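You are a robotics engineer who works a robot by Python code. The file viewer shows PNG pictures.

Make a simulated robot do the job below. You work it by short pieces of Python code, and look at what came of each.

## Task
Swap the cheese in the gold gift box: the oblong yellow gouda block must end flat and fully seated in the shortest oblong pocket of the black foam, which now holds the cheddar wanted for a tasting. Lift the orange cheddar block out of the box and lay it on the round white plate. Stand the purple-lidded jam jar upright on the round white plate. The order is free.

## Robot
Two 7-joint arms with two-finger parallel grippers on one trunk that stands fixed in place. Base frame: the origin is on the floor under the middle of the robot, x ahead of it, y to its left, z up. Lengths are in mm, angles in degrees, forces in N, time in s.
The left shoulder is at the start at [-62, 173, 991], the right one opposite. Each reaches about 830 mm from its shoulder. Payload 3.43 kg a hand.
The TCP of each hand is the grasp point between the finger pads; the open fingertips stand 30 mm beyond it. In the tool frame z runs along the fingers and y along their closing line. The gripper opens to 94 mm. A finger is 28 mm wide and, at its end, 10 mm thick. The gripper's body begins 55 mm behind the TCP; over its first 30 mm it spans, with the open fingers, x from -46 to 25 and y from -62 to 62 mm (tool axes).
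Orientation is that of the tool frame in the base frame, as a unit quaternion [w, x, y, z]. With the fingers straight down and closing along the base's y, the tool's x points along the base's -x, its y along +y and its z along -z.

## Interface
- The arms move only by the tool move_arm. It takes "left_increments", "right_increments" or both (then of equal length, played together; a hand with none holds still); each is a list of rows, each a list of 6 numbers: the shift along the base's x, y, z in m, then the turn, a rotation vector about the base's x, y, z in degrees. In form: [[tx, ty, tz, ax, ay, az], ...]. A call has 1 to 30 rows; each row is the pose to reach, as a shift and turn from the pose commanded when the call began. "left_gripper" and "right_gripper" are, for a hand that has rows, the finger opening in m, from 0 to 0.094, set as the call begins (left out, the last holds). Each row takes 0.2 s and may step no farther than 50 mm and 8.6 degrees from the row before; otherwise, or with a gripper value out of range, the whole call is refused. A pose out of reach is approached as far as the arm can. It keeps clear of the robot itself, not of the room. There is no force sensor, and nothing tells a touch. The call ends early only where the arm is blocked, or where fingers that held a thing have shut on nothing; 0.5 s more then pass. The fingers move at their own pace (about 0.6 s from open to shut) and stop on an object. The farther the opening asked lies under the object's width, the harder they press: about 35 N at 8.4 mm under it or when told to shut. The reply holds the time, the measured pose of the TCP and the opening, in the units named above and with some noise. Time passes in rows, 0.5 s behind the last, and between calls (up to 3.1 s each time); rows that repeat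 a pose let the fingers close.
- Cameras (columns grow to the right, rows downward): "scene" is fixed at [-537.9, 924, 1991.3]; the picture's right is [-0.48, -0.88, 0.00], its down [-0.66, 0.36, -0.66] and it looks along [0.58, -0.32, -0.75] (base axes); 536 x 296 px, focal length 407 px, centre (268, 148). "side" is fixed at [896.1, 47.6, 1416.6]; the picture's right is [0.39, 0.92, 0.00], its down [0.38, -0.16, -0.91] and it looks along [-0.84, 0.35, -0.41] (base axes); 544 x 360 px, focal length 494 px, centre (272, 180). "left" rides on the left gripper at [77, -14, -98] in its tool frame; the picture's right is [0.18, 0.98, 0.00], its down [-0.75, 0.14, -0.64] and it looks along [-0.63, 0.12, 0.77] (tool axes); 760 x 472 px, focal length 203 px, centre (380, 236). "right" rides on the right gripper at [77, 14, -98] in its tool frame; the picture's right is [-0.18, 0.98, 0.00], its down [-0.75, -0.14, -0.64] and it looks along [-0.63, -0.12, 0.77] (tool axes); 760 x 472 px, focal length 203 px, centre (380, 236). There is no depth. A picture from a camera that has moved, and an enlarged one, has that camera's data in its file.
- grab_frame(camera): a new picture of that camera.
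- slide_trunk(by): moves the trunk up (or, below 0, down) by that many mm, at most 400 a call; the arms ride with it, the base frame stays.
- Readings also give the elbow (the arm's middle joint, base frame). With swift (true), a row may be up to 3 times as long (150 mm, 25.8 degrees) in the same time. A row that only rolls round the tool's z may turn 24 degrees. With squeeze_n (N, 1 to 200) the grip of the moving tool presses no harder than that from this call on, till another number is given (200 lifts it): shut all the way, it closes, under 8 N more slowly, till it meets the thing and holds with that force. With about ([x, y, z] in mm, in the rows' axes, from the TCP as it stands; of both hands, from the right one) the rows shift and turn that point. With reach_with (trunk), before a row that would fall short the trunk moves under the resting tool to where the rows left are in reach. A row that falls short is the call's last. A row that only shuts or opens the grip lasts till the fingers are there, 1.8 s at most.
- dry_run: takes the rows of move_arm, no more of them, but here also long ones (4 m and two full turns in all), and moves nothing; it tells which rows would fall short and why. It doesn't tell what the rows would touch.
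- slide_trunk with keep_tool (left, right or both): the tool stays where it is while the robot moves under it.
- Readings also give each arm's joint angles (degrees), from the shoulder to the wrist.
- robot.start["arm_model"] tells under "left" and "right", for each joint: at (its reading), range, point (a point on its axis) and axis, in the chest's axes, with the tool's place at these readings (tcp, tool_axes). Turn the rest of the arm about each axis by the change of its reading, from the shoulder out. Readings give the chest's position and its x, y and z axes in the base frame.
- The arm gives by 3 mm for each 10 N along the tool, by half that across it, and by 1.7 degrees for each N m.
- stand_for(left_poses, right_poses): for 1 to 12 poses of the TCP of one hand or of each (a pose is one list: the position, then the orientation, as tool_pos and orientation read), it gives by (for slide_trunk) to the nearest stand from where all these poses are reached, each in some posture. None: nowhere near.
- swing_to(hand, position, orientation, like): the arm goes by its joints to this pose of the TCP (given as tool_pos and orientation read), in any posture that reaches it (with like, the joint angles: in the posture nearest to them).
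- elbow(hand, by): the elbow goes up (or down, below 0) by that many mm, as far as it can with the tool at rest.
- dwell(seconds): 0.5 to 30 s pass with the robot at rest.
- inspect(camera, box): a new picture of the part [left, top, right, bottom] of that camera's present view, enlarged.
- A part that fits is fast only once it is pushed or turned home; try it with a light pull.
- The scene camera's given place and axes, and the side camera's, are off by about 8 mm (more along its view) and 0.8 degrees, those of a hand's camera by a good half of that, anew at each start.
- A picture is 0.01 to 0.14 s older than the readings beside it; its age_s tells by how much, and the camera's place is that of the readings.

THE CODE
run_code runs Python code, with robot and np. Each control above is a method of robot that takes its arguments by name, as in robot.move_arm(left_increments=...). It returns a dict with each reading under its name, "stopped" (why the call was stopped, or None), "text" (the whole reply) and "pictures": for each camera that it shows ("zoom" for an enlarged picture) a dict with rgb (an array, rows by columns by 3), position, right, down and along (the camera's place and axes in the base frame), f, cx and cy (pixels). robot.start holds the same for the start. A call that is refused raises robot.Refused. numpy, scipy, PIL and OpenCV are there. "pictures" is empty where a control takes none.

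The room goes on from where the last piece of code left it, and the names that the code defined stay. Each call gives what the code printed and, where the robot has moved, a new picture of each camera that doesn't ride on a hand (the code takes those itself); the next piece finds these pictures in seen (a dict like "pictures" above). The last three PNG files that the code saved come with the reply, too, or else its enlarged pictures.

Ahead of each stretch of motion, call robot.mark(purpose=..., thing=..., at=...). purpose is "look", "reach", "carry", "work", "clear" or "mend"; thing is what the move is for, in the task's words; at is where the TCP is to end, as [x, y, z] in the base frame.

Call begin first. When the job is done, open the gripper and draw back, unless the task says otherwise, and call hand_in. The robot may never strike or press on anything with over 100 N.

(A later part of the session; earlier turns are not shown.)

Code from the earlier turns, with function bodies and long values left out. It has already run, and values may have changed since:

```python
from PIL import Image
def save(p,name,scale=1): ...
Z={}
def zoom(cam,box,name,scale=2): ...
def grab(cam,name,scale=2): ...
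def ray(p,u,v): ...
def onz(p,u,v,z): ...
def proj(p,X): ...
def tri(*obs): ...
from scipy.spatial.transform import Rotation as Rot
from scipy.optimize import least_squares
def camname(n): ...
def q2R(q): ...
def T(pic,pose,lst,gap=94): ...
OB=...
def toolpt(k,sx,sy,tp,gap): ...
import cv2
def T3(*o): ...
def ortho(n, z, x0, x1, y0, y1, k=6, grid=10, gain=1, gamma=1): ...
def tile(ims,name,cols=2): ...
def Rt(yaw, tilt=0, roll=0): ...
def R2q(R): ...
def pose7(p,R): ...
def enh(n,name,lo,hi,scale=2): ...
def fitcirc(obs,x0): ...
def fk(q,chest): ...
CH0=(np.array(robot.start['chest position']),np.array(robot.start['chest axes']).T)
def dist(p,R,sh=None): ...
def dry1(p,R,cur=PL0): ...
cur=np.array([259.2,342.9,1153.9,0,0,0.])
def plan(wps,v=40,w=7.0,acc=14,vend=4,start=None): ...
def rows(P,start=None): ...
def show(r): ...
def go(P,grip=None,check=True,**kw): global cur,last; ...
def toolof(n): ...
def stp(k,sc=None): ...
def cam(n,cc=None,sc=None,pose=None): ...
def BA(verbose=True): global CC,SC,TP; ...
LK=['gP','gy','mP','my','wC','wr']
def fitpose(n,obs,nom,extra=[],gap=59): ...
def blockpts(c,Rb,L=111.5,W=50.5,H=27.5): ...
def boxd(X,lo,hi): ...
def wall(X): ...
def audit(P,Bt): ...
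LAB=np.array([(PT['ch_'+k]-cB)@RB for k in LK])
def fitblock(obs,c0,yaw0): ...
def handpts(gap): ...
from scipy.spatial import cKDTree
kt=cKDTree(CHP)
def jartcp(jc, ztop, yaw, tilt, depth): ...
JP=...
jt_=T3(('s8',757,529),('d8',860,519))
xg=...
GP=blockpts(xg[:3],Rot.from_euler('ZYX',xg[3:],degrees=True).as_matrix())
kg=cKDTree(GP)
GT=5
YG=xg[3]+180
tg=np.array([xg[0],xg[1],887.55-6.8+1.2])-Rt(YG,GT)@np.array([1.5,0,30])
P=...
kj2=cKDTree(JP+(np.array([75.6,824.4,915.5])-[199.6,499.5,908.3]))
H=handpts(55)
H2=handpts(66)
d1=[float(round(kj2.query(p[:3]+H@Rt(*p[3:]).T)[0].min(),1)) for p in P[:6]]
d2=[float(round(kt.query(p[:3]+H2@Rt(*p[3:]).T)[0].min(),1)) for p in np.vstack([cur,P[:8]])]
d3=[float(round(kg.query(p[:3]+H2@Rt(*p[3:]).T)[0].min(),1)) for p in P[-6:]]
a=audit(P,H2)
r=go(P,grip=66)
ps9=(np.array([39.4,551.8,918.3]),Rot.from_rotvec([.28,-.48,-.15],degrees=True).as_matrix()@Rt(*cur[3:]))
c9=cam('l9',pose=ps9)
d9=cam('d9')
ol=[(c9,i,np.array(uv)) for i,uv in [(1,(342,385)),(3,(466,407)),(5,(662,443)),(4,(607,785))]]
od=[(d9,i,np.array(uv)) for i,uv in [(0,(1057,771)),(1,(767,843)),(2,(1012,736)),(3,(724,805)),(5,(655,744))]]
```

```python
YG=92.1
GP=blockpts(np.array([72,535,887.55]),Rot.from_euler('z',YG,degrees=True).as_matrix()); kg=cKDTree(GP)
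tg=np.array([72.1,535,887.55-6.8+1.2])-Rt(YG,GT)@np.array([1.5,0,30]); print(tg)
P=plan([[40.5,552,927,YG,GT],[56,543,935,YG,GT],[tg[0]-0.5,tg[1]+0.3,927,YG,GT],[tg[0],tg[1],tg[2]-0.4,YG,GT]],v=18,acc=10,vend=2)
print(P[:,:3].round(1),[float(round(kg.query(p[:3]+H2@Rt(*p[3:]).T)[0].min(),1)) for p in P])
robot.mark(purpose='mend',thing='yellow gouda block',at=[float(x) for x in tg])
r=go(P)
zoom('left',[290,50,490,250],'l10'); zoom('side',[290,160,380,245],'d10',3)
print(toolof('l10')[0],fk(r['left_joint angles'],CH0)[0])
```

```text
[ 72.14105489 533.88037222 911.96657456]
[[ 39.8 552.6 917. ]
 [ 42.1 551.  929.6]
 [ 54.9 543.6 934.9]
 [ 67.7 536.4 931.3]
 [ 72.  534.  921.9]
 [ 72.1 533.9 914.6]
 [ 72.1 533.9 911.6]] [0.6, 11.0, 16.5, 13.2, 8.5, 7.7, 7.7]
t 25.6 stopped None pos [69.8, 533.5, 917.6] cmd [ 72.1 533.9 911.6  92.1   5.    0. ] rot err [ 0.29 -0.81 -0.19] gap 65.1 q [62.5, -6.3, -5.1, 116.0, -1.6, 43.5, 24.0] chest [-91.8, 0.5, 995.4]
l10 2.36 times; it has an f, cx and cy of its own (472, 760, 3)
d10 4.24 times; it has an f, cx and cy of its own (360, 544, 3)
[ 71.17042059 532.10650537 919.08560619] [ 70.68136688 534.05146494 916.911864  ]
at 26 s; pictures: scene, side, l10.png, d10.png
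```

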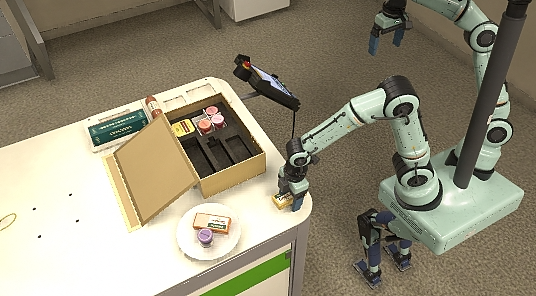

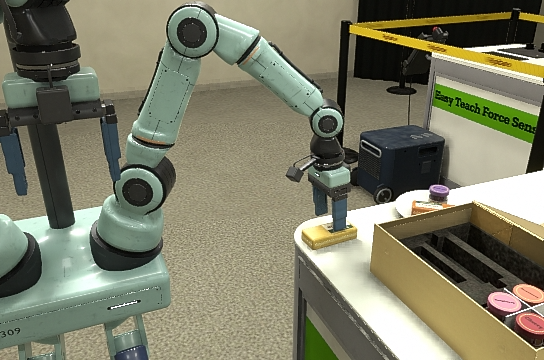

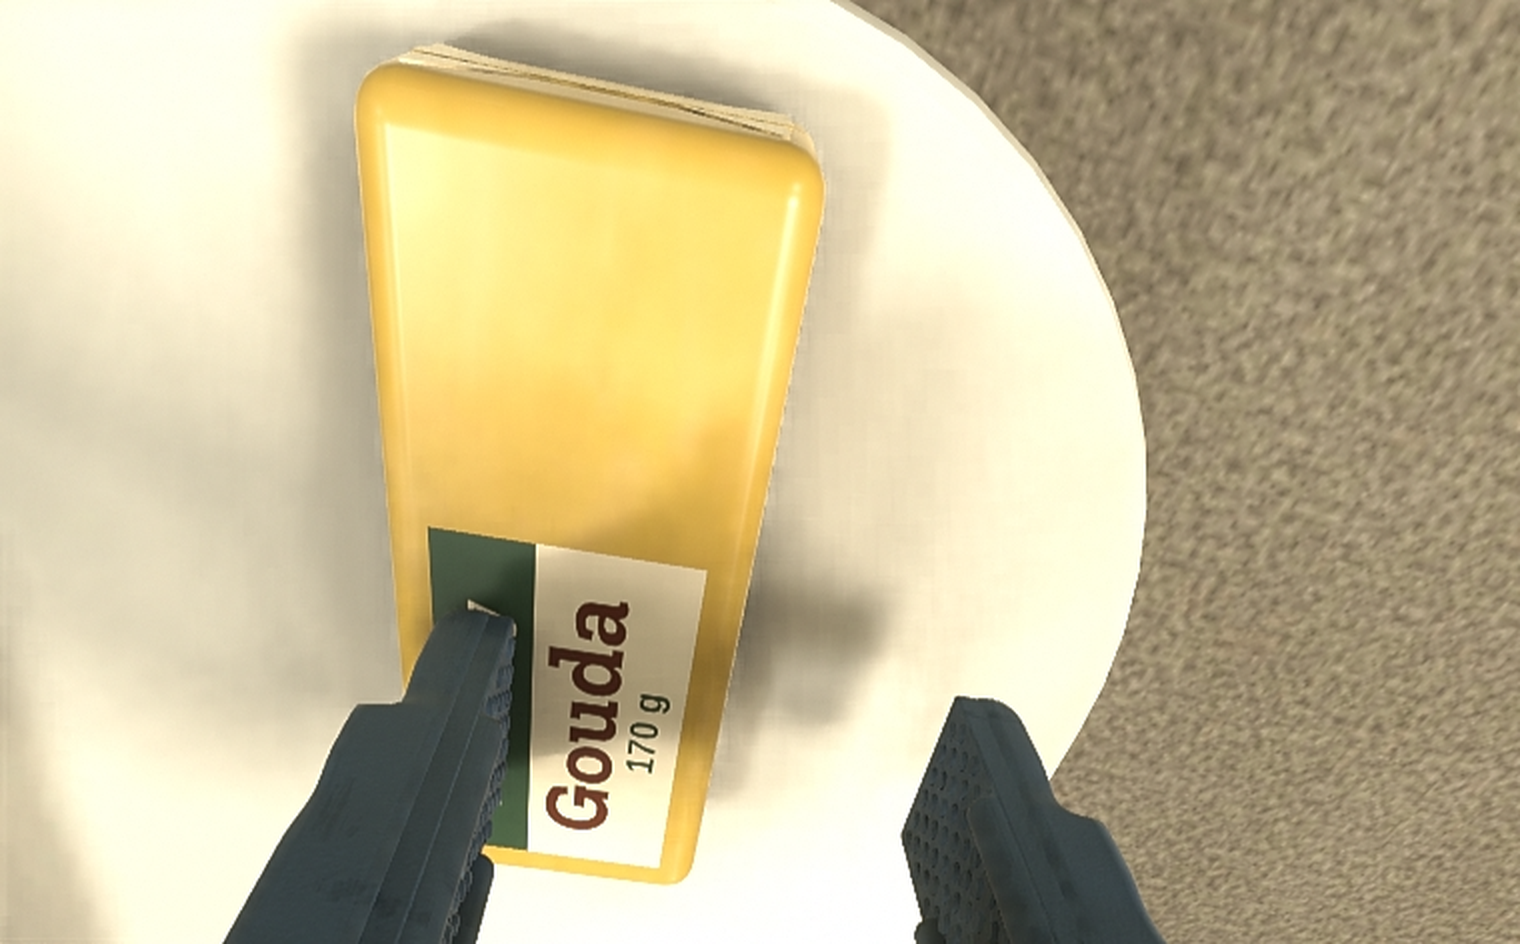

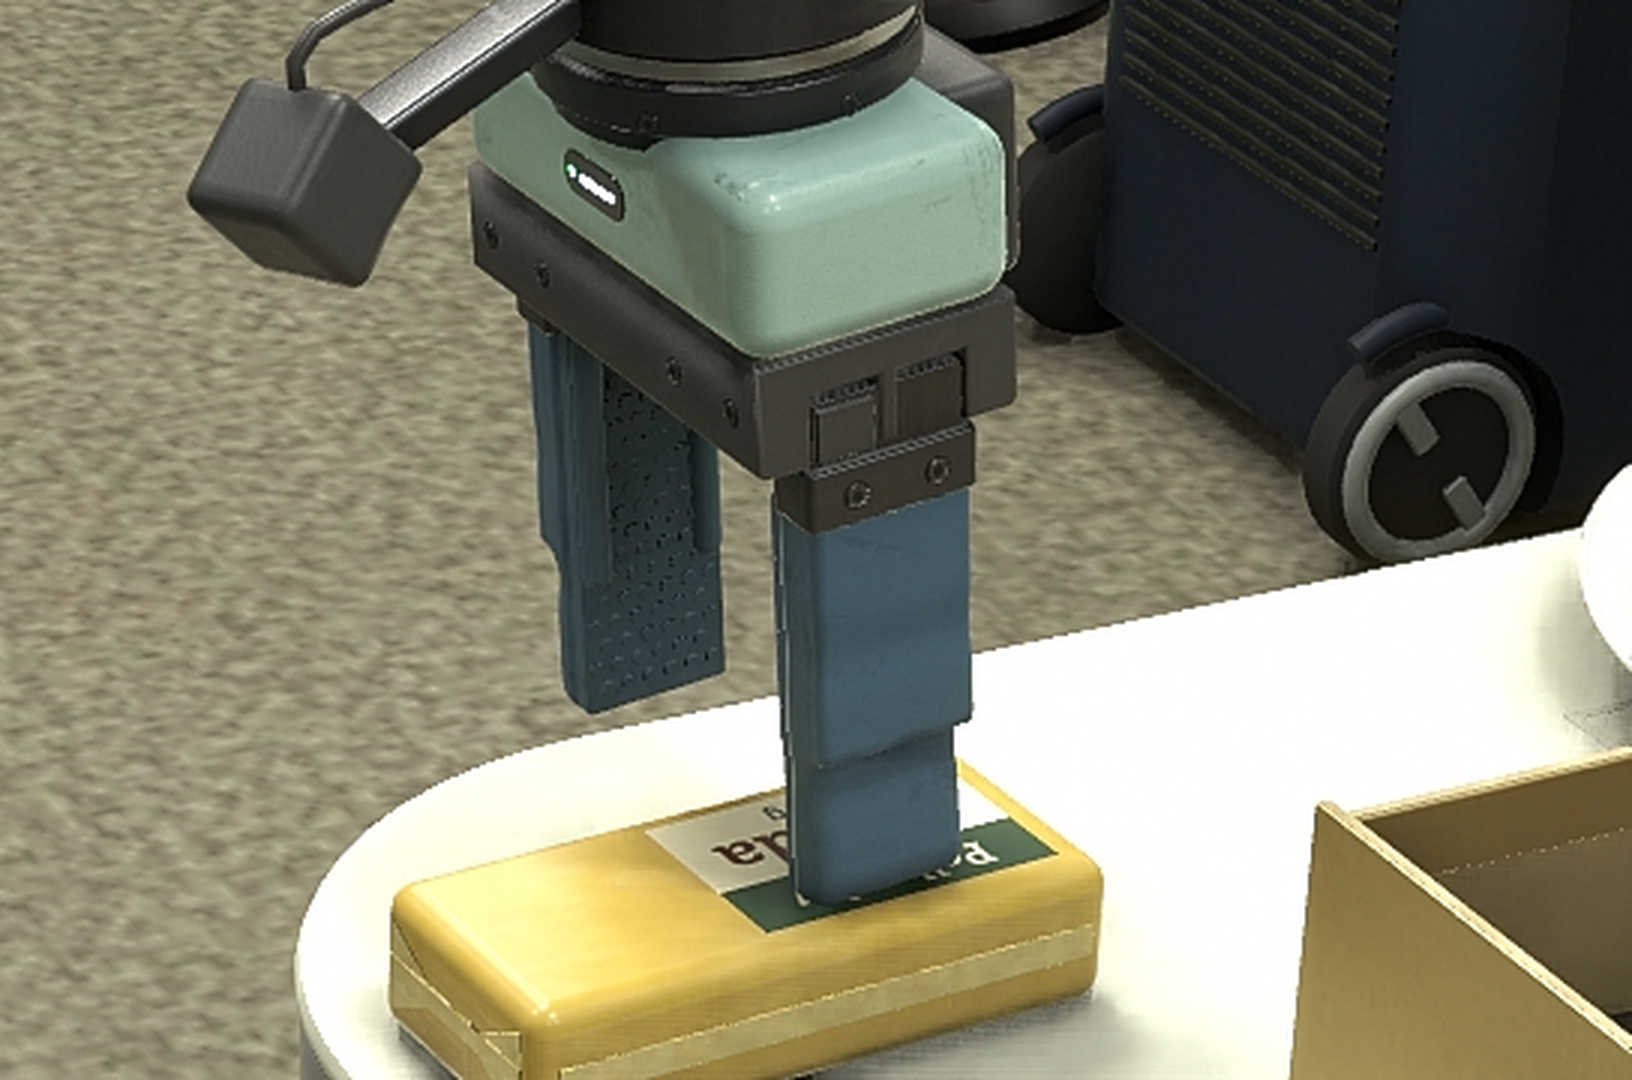

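```python
d10=cam('d10')
od=[(d10,i,np.array(uv)) for i,uv in [(0,(1059,853)),(1,(767,932)),(2,(1011,818)),(3,(719,893)),(5,(646,829))]]
def flatfit(obs,z,yaw0=-88):
    X=np.array([onz(c,*uv,z)[:2] for c,i,uv in obs]); Lb=np.array([LAB[i][:2] for c,i,uv in obs])
    def res(x):
        a=np.radians(x[2]);R=np.array([[np.cos(a),-np.sin(a)],[np.sin(a),np.cos(a)]]);return (x[:2]+Lb@R.T-X).ravel()
    s=least_squares(res,list(X.mean(0))+[yaw0]);print('flat',s.x.round(2),np.abs(s.fun).max().round(2));return s.x
flatfit(od,887.55)
robot.mark(purpose='mend',thing='yellow gouda block',at=[71.5,533.9,940])
r=go(plan([[71.5,533.9,940,YG,GT]],v=14,acc=10,vend=4))
zoom('left',[270,40,490,250],'l11'); zoom('side',[290,185,380,270],'d11',3); zoom('scene',[255,170,330,235],'s11',3)
print(toolof('l11')[0],fk(r['left_joint angles'],CH0)[0])
```

```text
flat [ 97.48 519.73 -86.84] 0.48
t 26.9 stopped None pos [72.2, 534.6, 938.8] cmd [ 71.5 533.9 940.   92.1   5.    0. ] rot err [ 0.11 -0.01 -0.07] gap 65.7 q [62.1, -8.4, -4.6, 113.8, -3.1, 48.1, 25.6] chest [-91.5, -0.1, 995.2]
l11 2.25 times; it has an f, cx and cy of its own (472, 760, 3)
d11 4.24 times; it has an f, cx and cy of its own (360, 544, 3)
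s11 4.55 times; it has an f, cx and cy of its own (296, 536, 3)
[ 72.58194962 533.95674095 940.41042957] [ 72.18631701 533.5684776  939.99896811]
at 27 s; pictures: scene, side, l11.png, d11.png, s11.png
```

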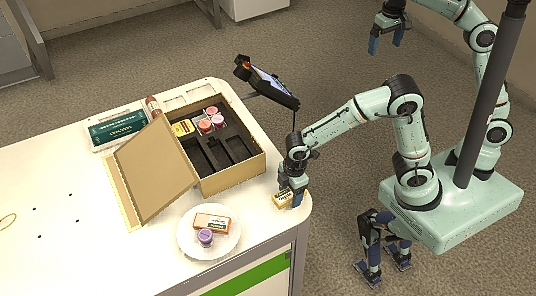

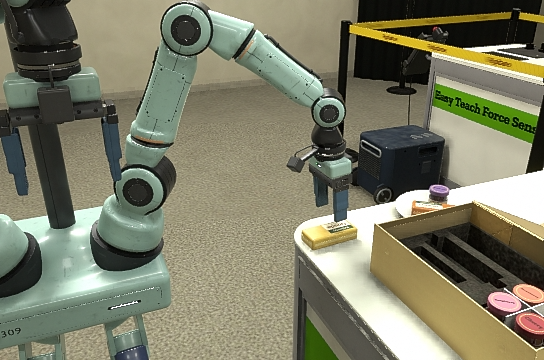

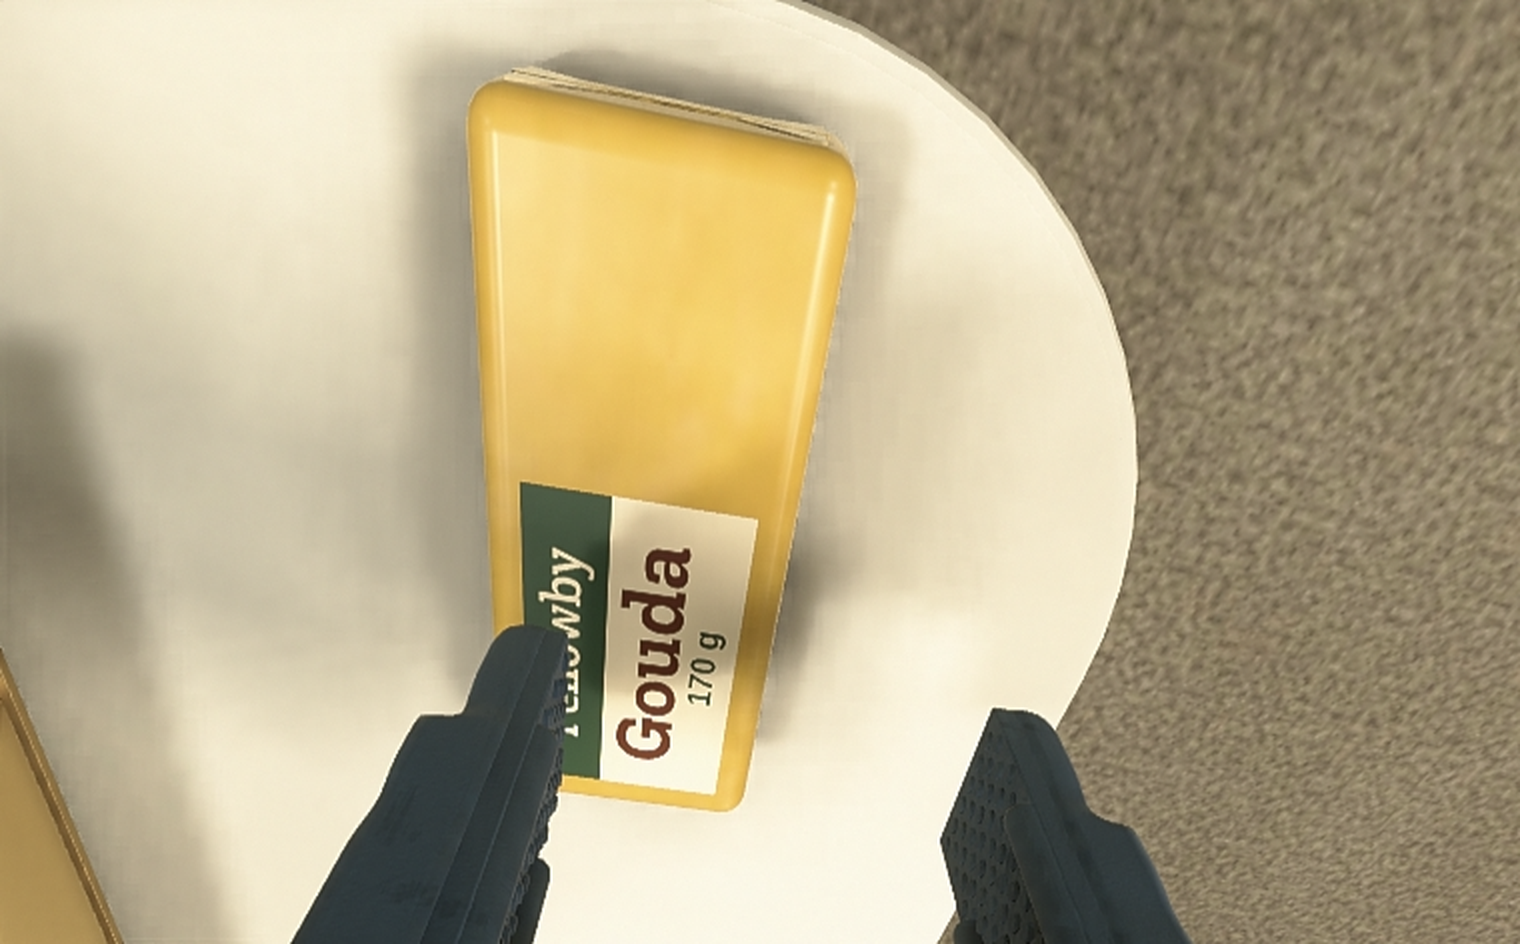

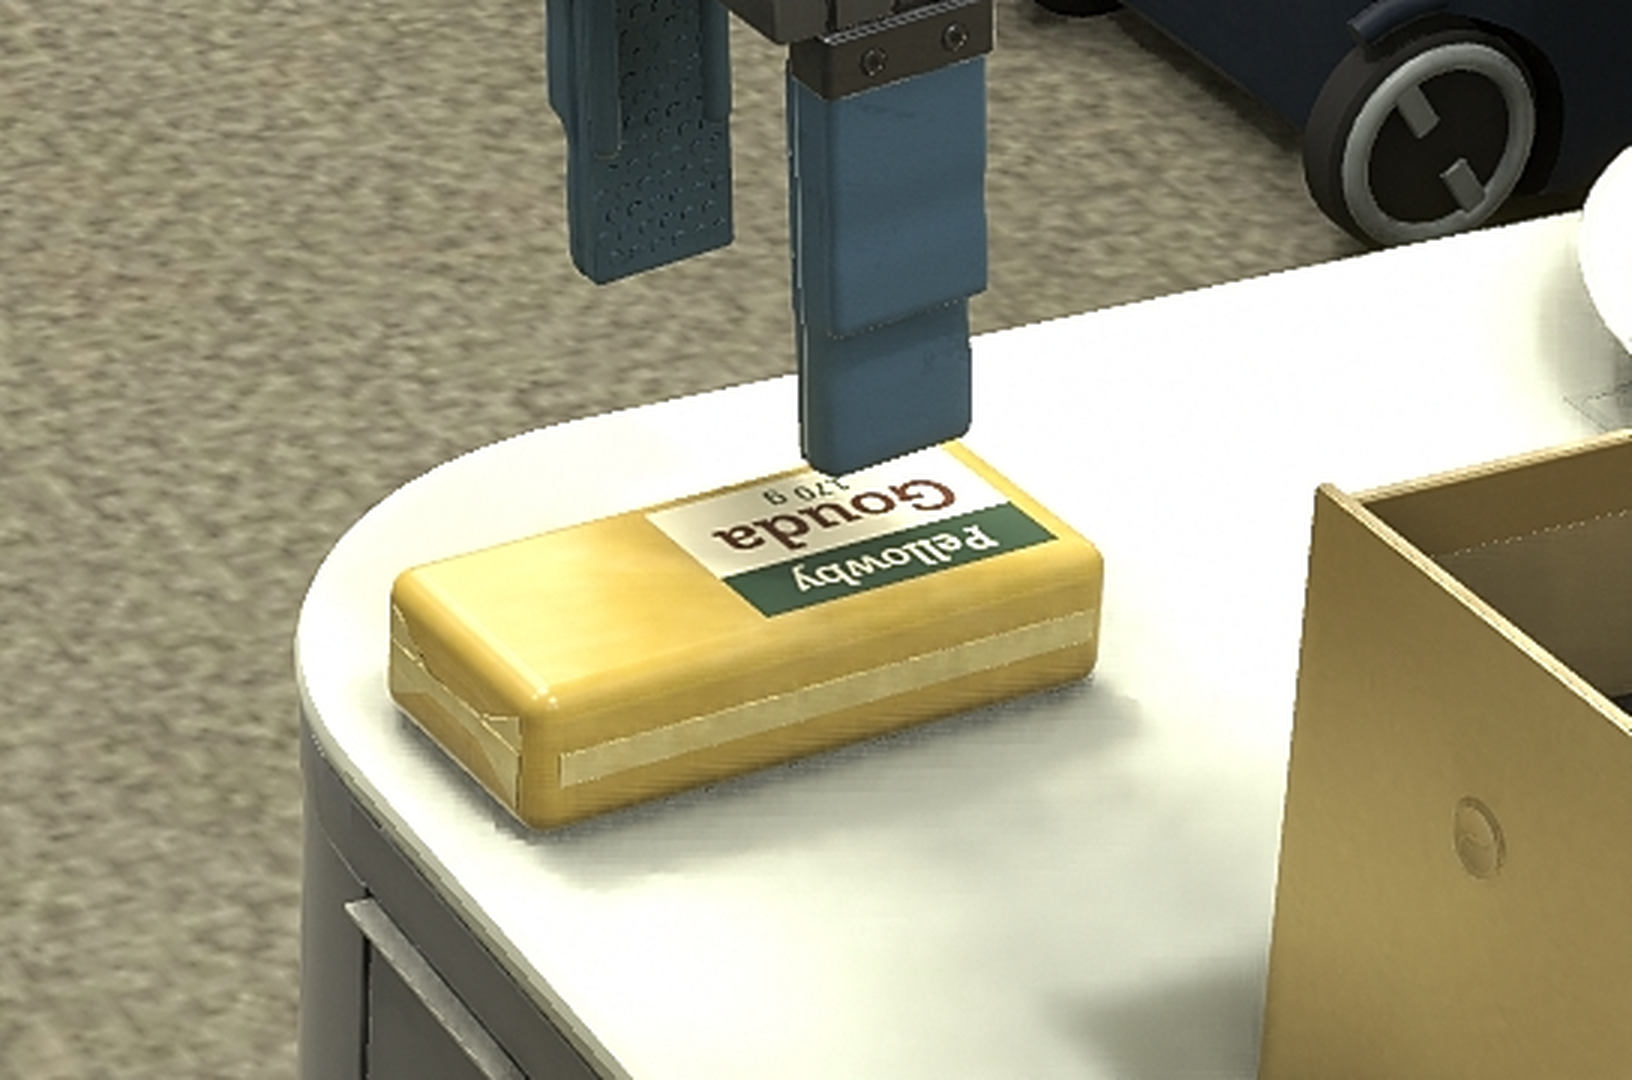

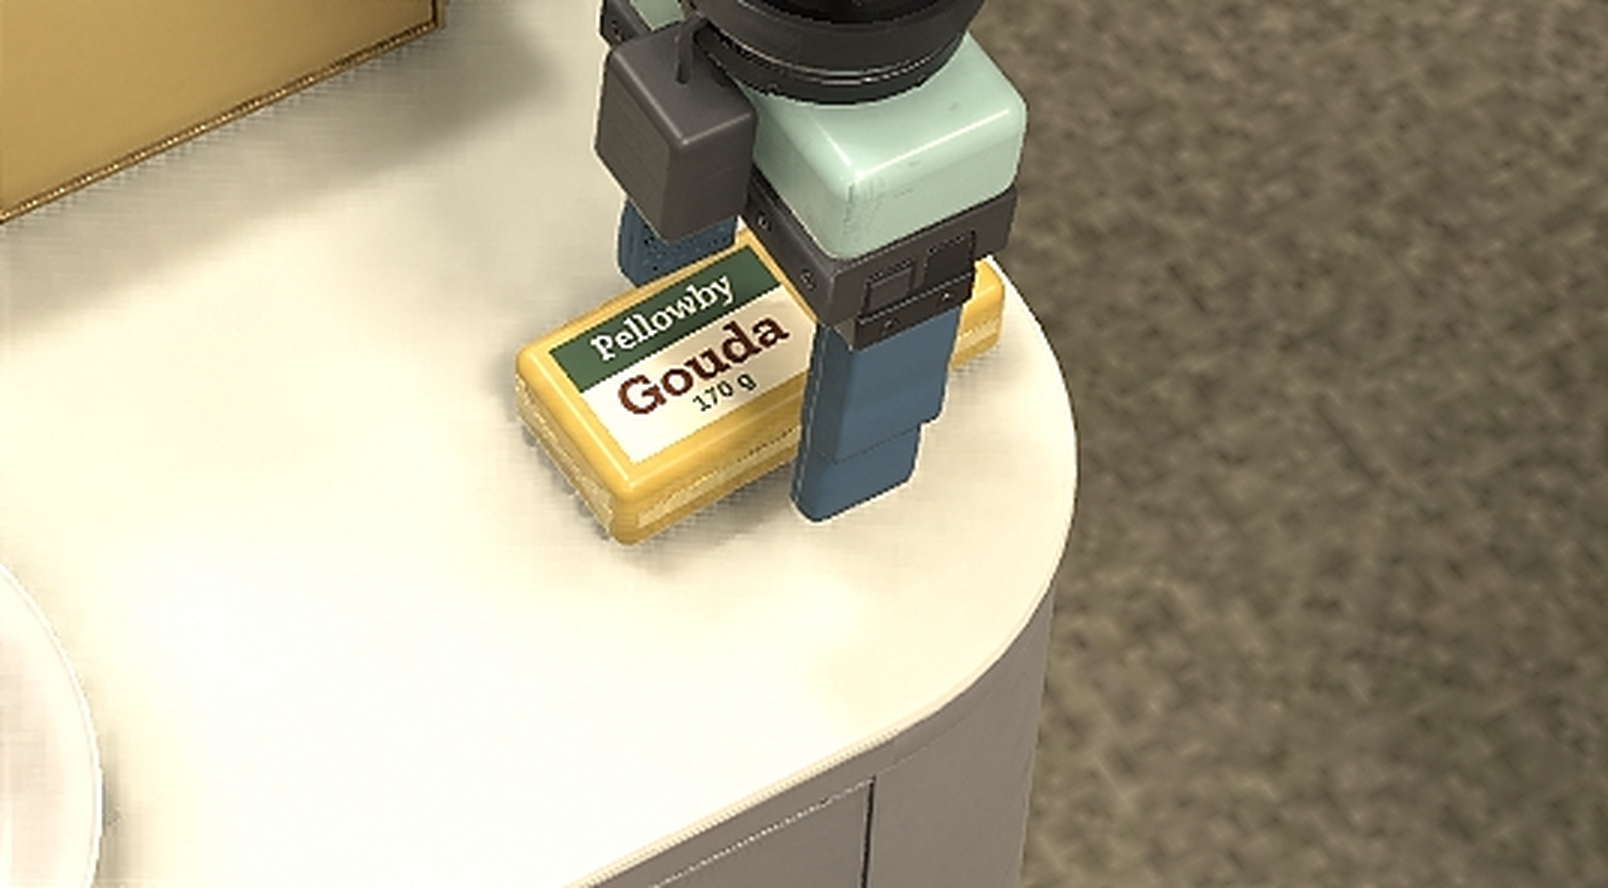

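```python
d11=cam('d11'); s11=cam('s11'); c11=cam('l11',pose=(np.array([72.3,534,939.7]),Rt(*cur[3:])))
od=[(d11,i,np.array(uv)) for i,uv in [(0,(1058,539)),(1,(767,618)),(2,(1010,503)),(3,(719,578)),(5,(645,513))]]
os_=[(s11,i,np.array(uv)) for i,uv in [(0,(549,350)),(1,(751,245)),(2,(580,395)),(3,(783,287)),(4,(632,466))]]
ol=[(c11,i,np.array(uv)) for i,uv in [(1,(520,482)),(3,(612,496)),(5,(758,520)),(4,(715,795)),(2,(600,779))]]
for o in(od,os_,ol): flatfit(o,887.55)
g=flatfit(od+os_+ol,887.55); YG=g[2]+180
tg=np.array([g[0],g[1],887.55-6.8+1.2])-Rt(YG,GT)@np.array([1.5,0,30]); print(tg)
robot.mark(purpose='reach',thing='yellow gouda block',at=[float(x) for x in tg])
r=go(plan([[tg[0],tg[1],926,YG,GT]],v=18,acc=10,vend=4),grip=80)
zoom('side',[290,185,380,270],'d12',3)
def shift(a,b,box,S=3):
    x0,y0,x1,y1=[v//S for v in box]; A=np.asarray(Z[a]['rgb']).astype(np.uint8)[y0:y1,x0:x1]; B=np.asarray(Z[b]['rgb']).astype(np.uint8)
    m=cv2.matchTemplate(B,A,cv2.TM_CCOEFF_NORMED); _,v,_,l=cv2.minMaxLoc(m); return l[0]-x0,l[1]-y0,round(v,3)
sh=shift('d11','d12',[381,561,660,840]); print('shift',sh)
if abs(sh[0])<=2 and abs(sh[1])<=1 and sh[2]>0.9:
    r=go(plan([[tg[0],tg[1],tg[2]-0.4,YG,GT]],v=10,acc=10,vend=2))
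zoom('left',[290,50,490,250],'l13'); zoom('side',[290,185,380,270],'d13',3)
print(shift('d11','d13',[381,561,660,840]),toolof('l13')[0],fk(r['left_joint angles'],CH0)[0])
```

```text
flat [ 98.24 519.16 -87.01] 0.54
flat [ 97.56 519.71 -87.  ] 0.45
flat [ 98.89 519.93 -86.18] 0.37
flat [ 98.28 519.57 -86.65] 0.82
[ 98.34395341 518.45477227 911.96657456]
t 28.3 stopped None pos [97.7, 518.4, 925.3] cmd [ 98.3 518.5 926.   93.4   5.    0. ] rot err [ 0.19  0.02 -0.03] gap 79.5 q [60.6, -7.6, -0.6, 116.0, -6.1, 45.6, 34.3] chest [-91.5, -0.1, 995.2]
d12 4.24 times; it has an f, cx and cy of its own (360, 544, 3)
shift (0, 0, 0.945)
t 29.3 stopped None pos [97.1, 517.2, 909.0] cmd [ 98.3 518.5 911.6  93.4   5.    0. ] rot err [ 0.19  0.02 -0.03] gap 79.5 q [60.5, -5.8, -0.7, 117.0, -6.4, 42.9, 34.6] chest [-91.4, -0.1, 995.2]
l13 2.36 times; it has an f, cx and cy of its own (472, 760, 3)
d13 4.24 times; it has an f, cx and cy of its own (360, 544, 3)
(0, 0, 0.928) [ 98.35030665 518.53680662 911.36160463] [ 98.30144424 517.95216528 909.85788099]
at 29 s; pictures: scene, side, d12.png, l13.png, d13.png
```

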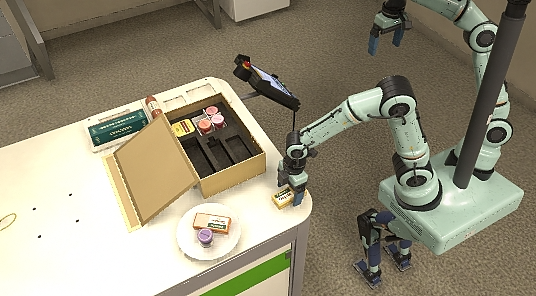

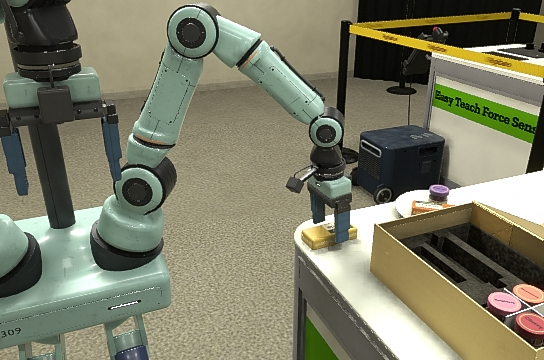

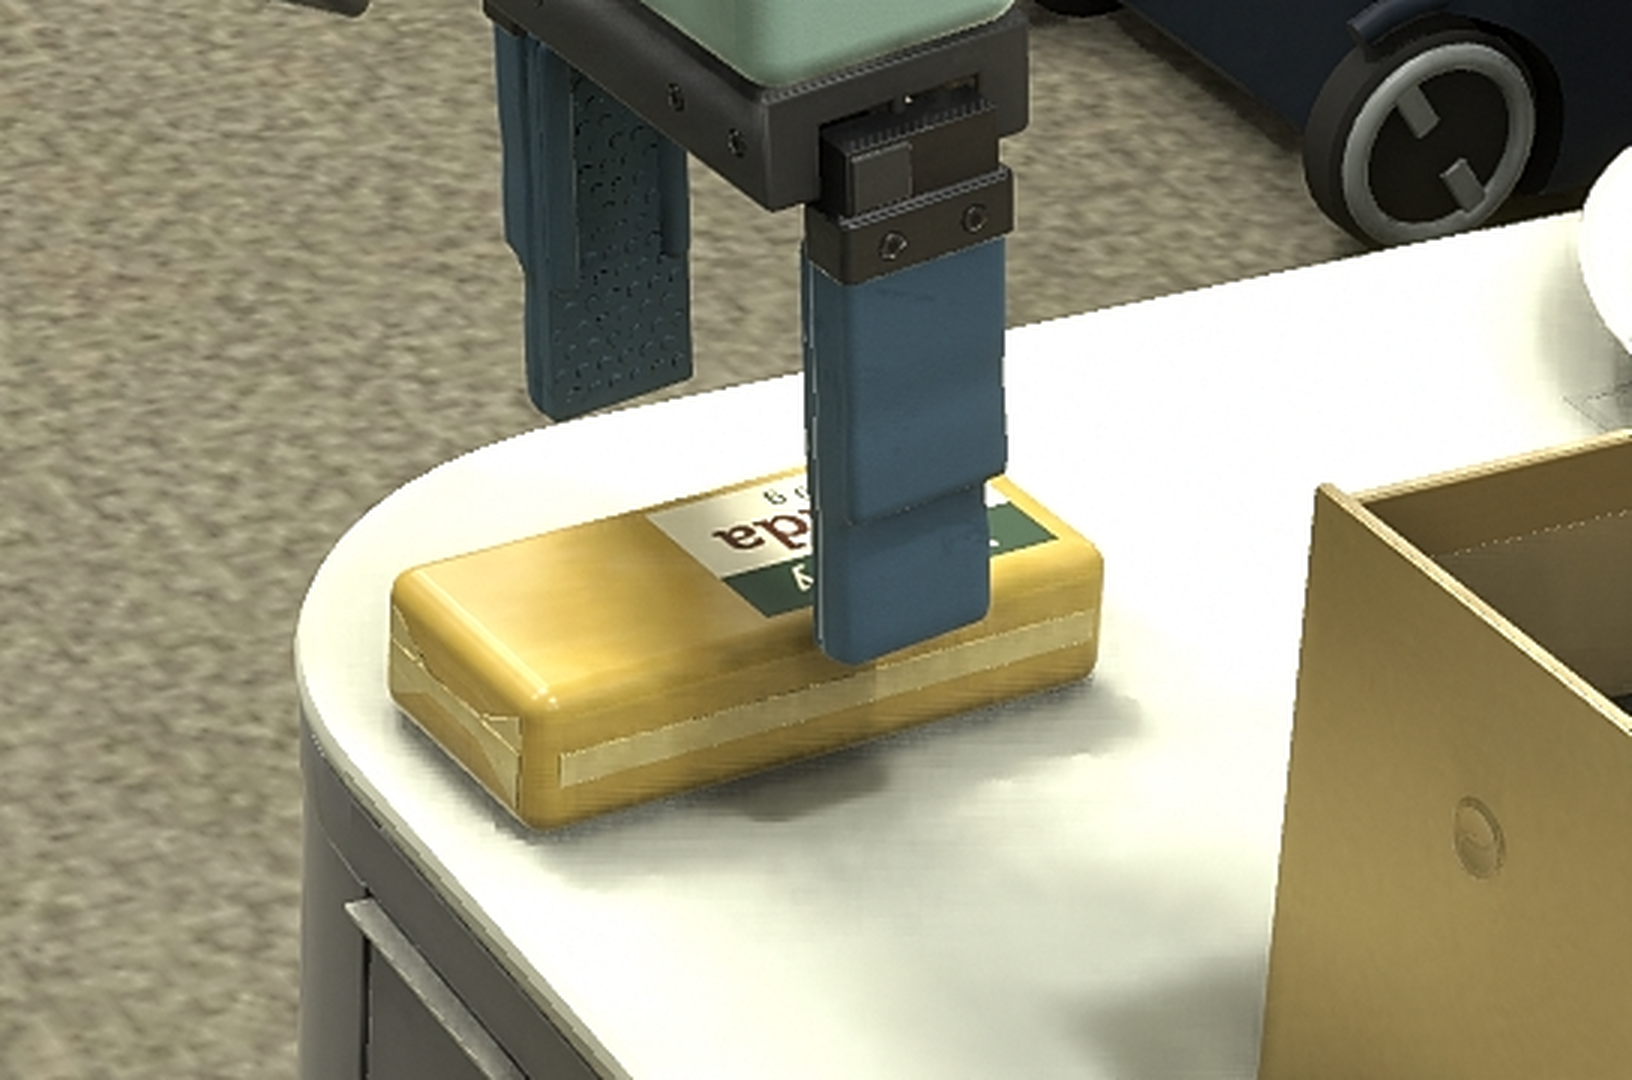

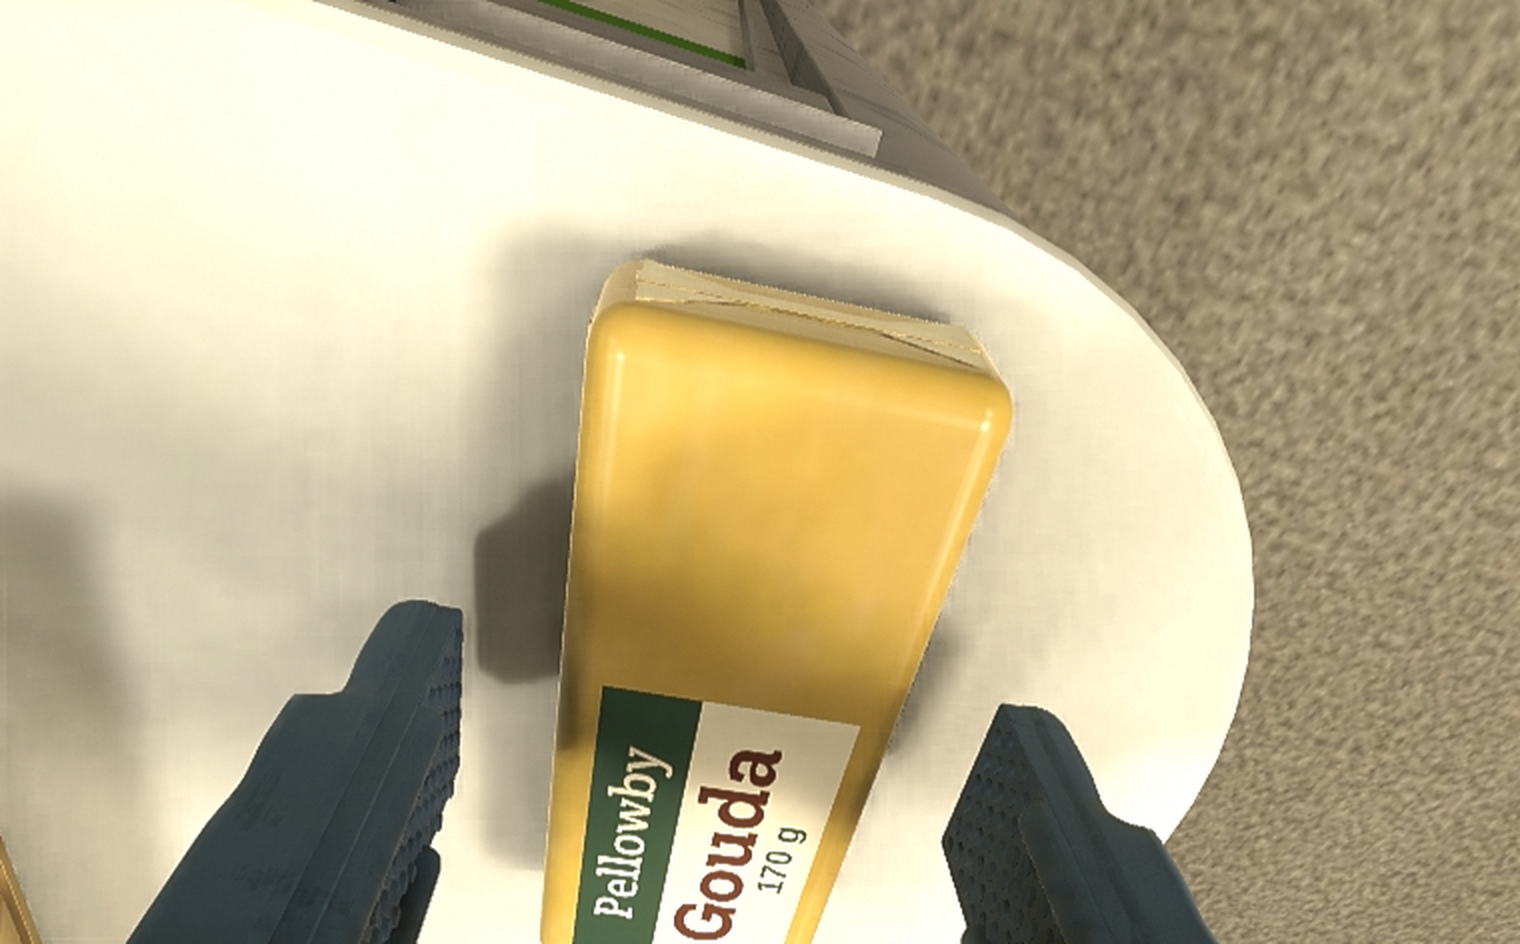

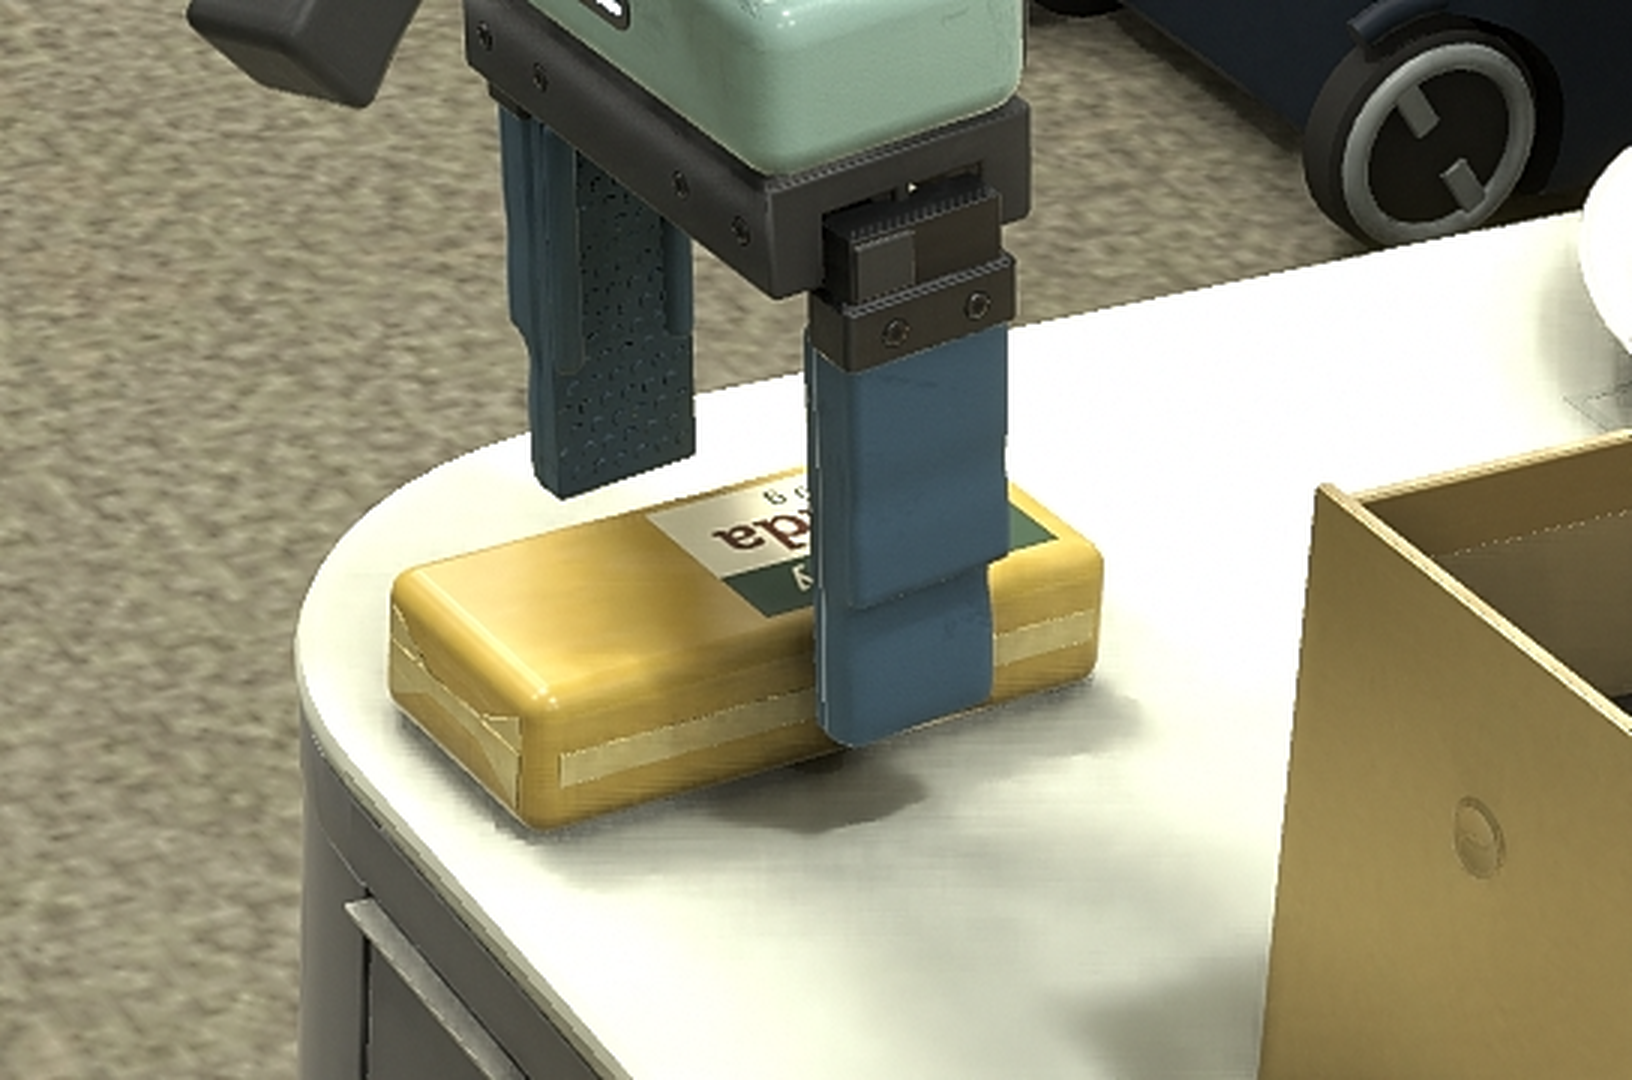

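```python
r=go(np.array([cur]),grip=0,squeeze_n=25,check=False)
zoom('left',[300,95,480,275],'l14'); zoom('scene',[212,125,262,165],'s14b',3); zoom('side',[400,225,480,290],'d14b',3)
print(shift('s5b','s14b',[480,150,1200,700]),shift('d5b','d14b',[300,300,1200,900]))
tile([ortho('s14b',920.1,260,410,545,635,6,gamma=.6),ortho('d14b',920.1,260,410,545,635,6,gamma=.6)],'o1.png'); Image.open('l14.png').save('l14.png')
```

```text
t 31.1 stopped None pos [97.5, 517.6, 908.9] cmd [ 98.3 518.5 911.6  93.4   5.    0. ] rot err [ 0.19  0.02 -0.03] gap 50.5 q [60.5, -5.8, -0.7, 116.9, -6.4, 42.9, 34.7] chest [-91.5, -0.1, 995.2]
l14 2.62 times; it has an f, cx and cy of its own (472, 760, 3)
s14b 7.40 times; it has an f, cx and cy of its own (296, 536, 3)
d14b 5.54 times; it has an f, cx and cy of its own (360, 544, 3)
(0, 0, 0.997) (0, 0, 0.997)
at 31 s; pictures: scene, side, d14b.png, o1.png, l14.png
```

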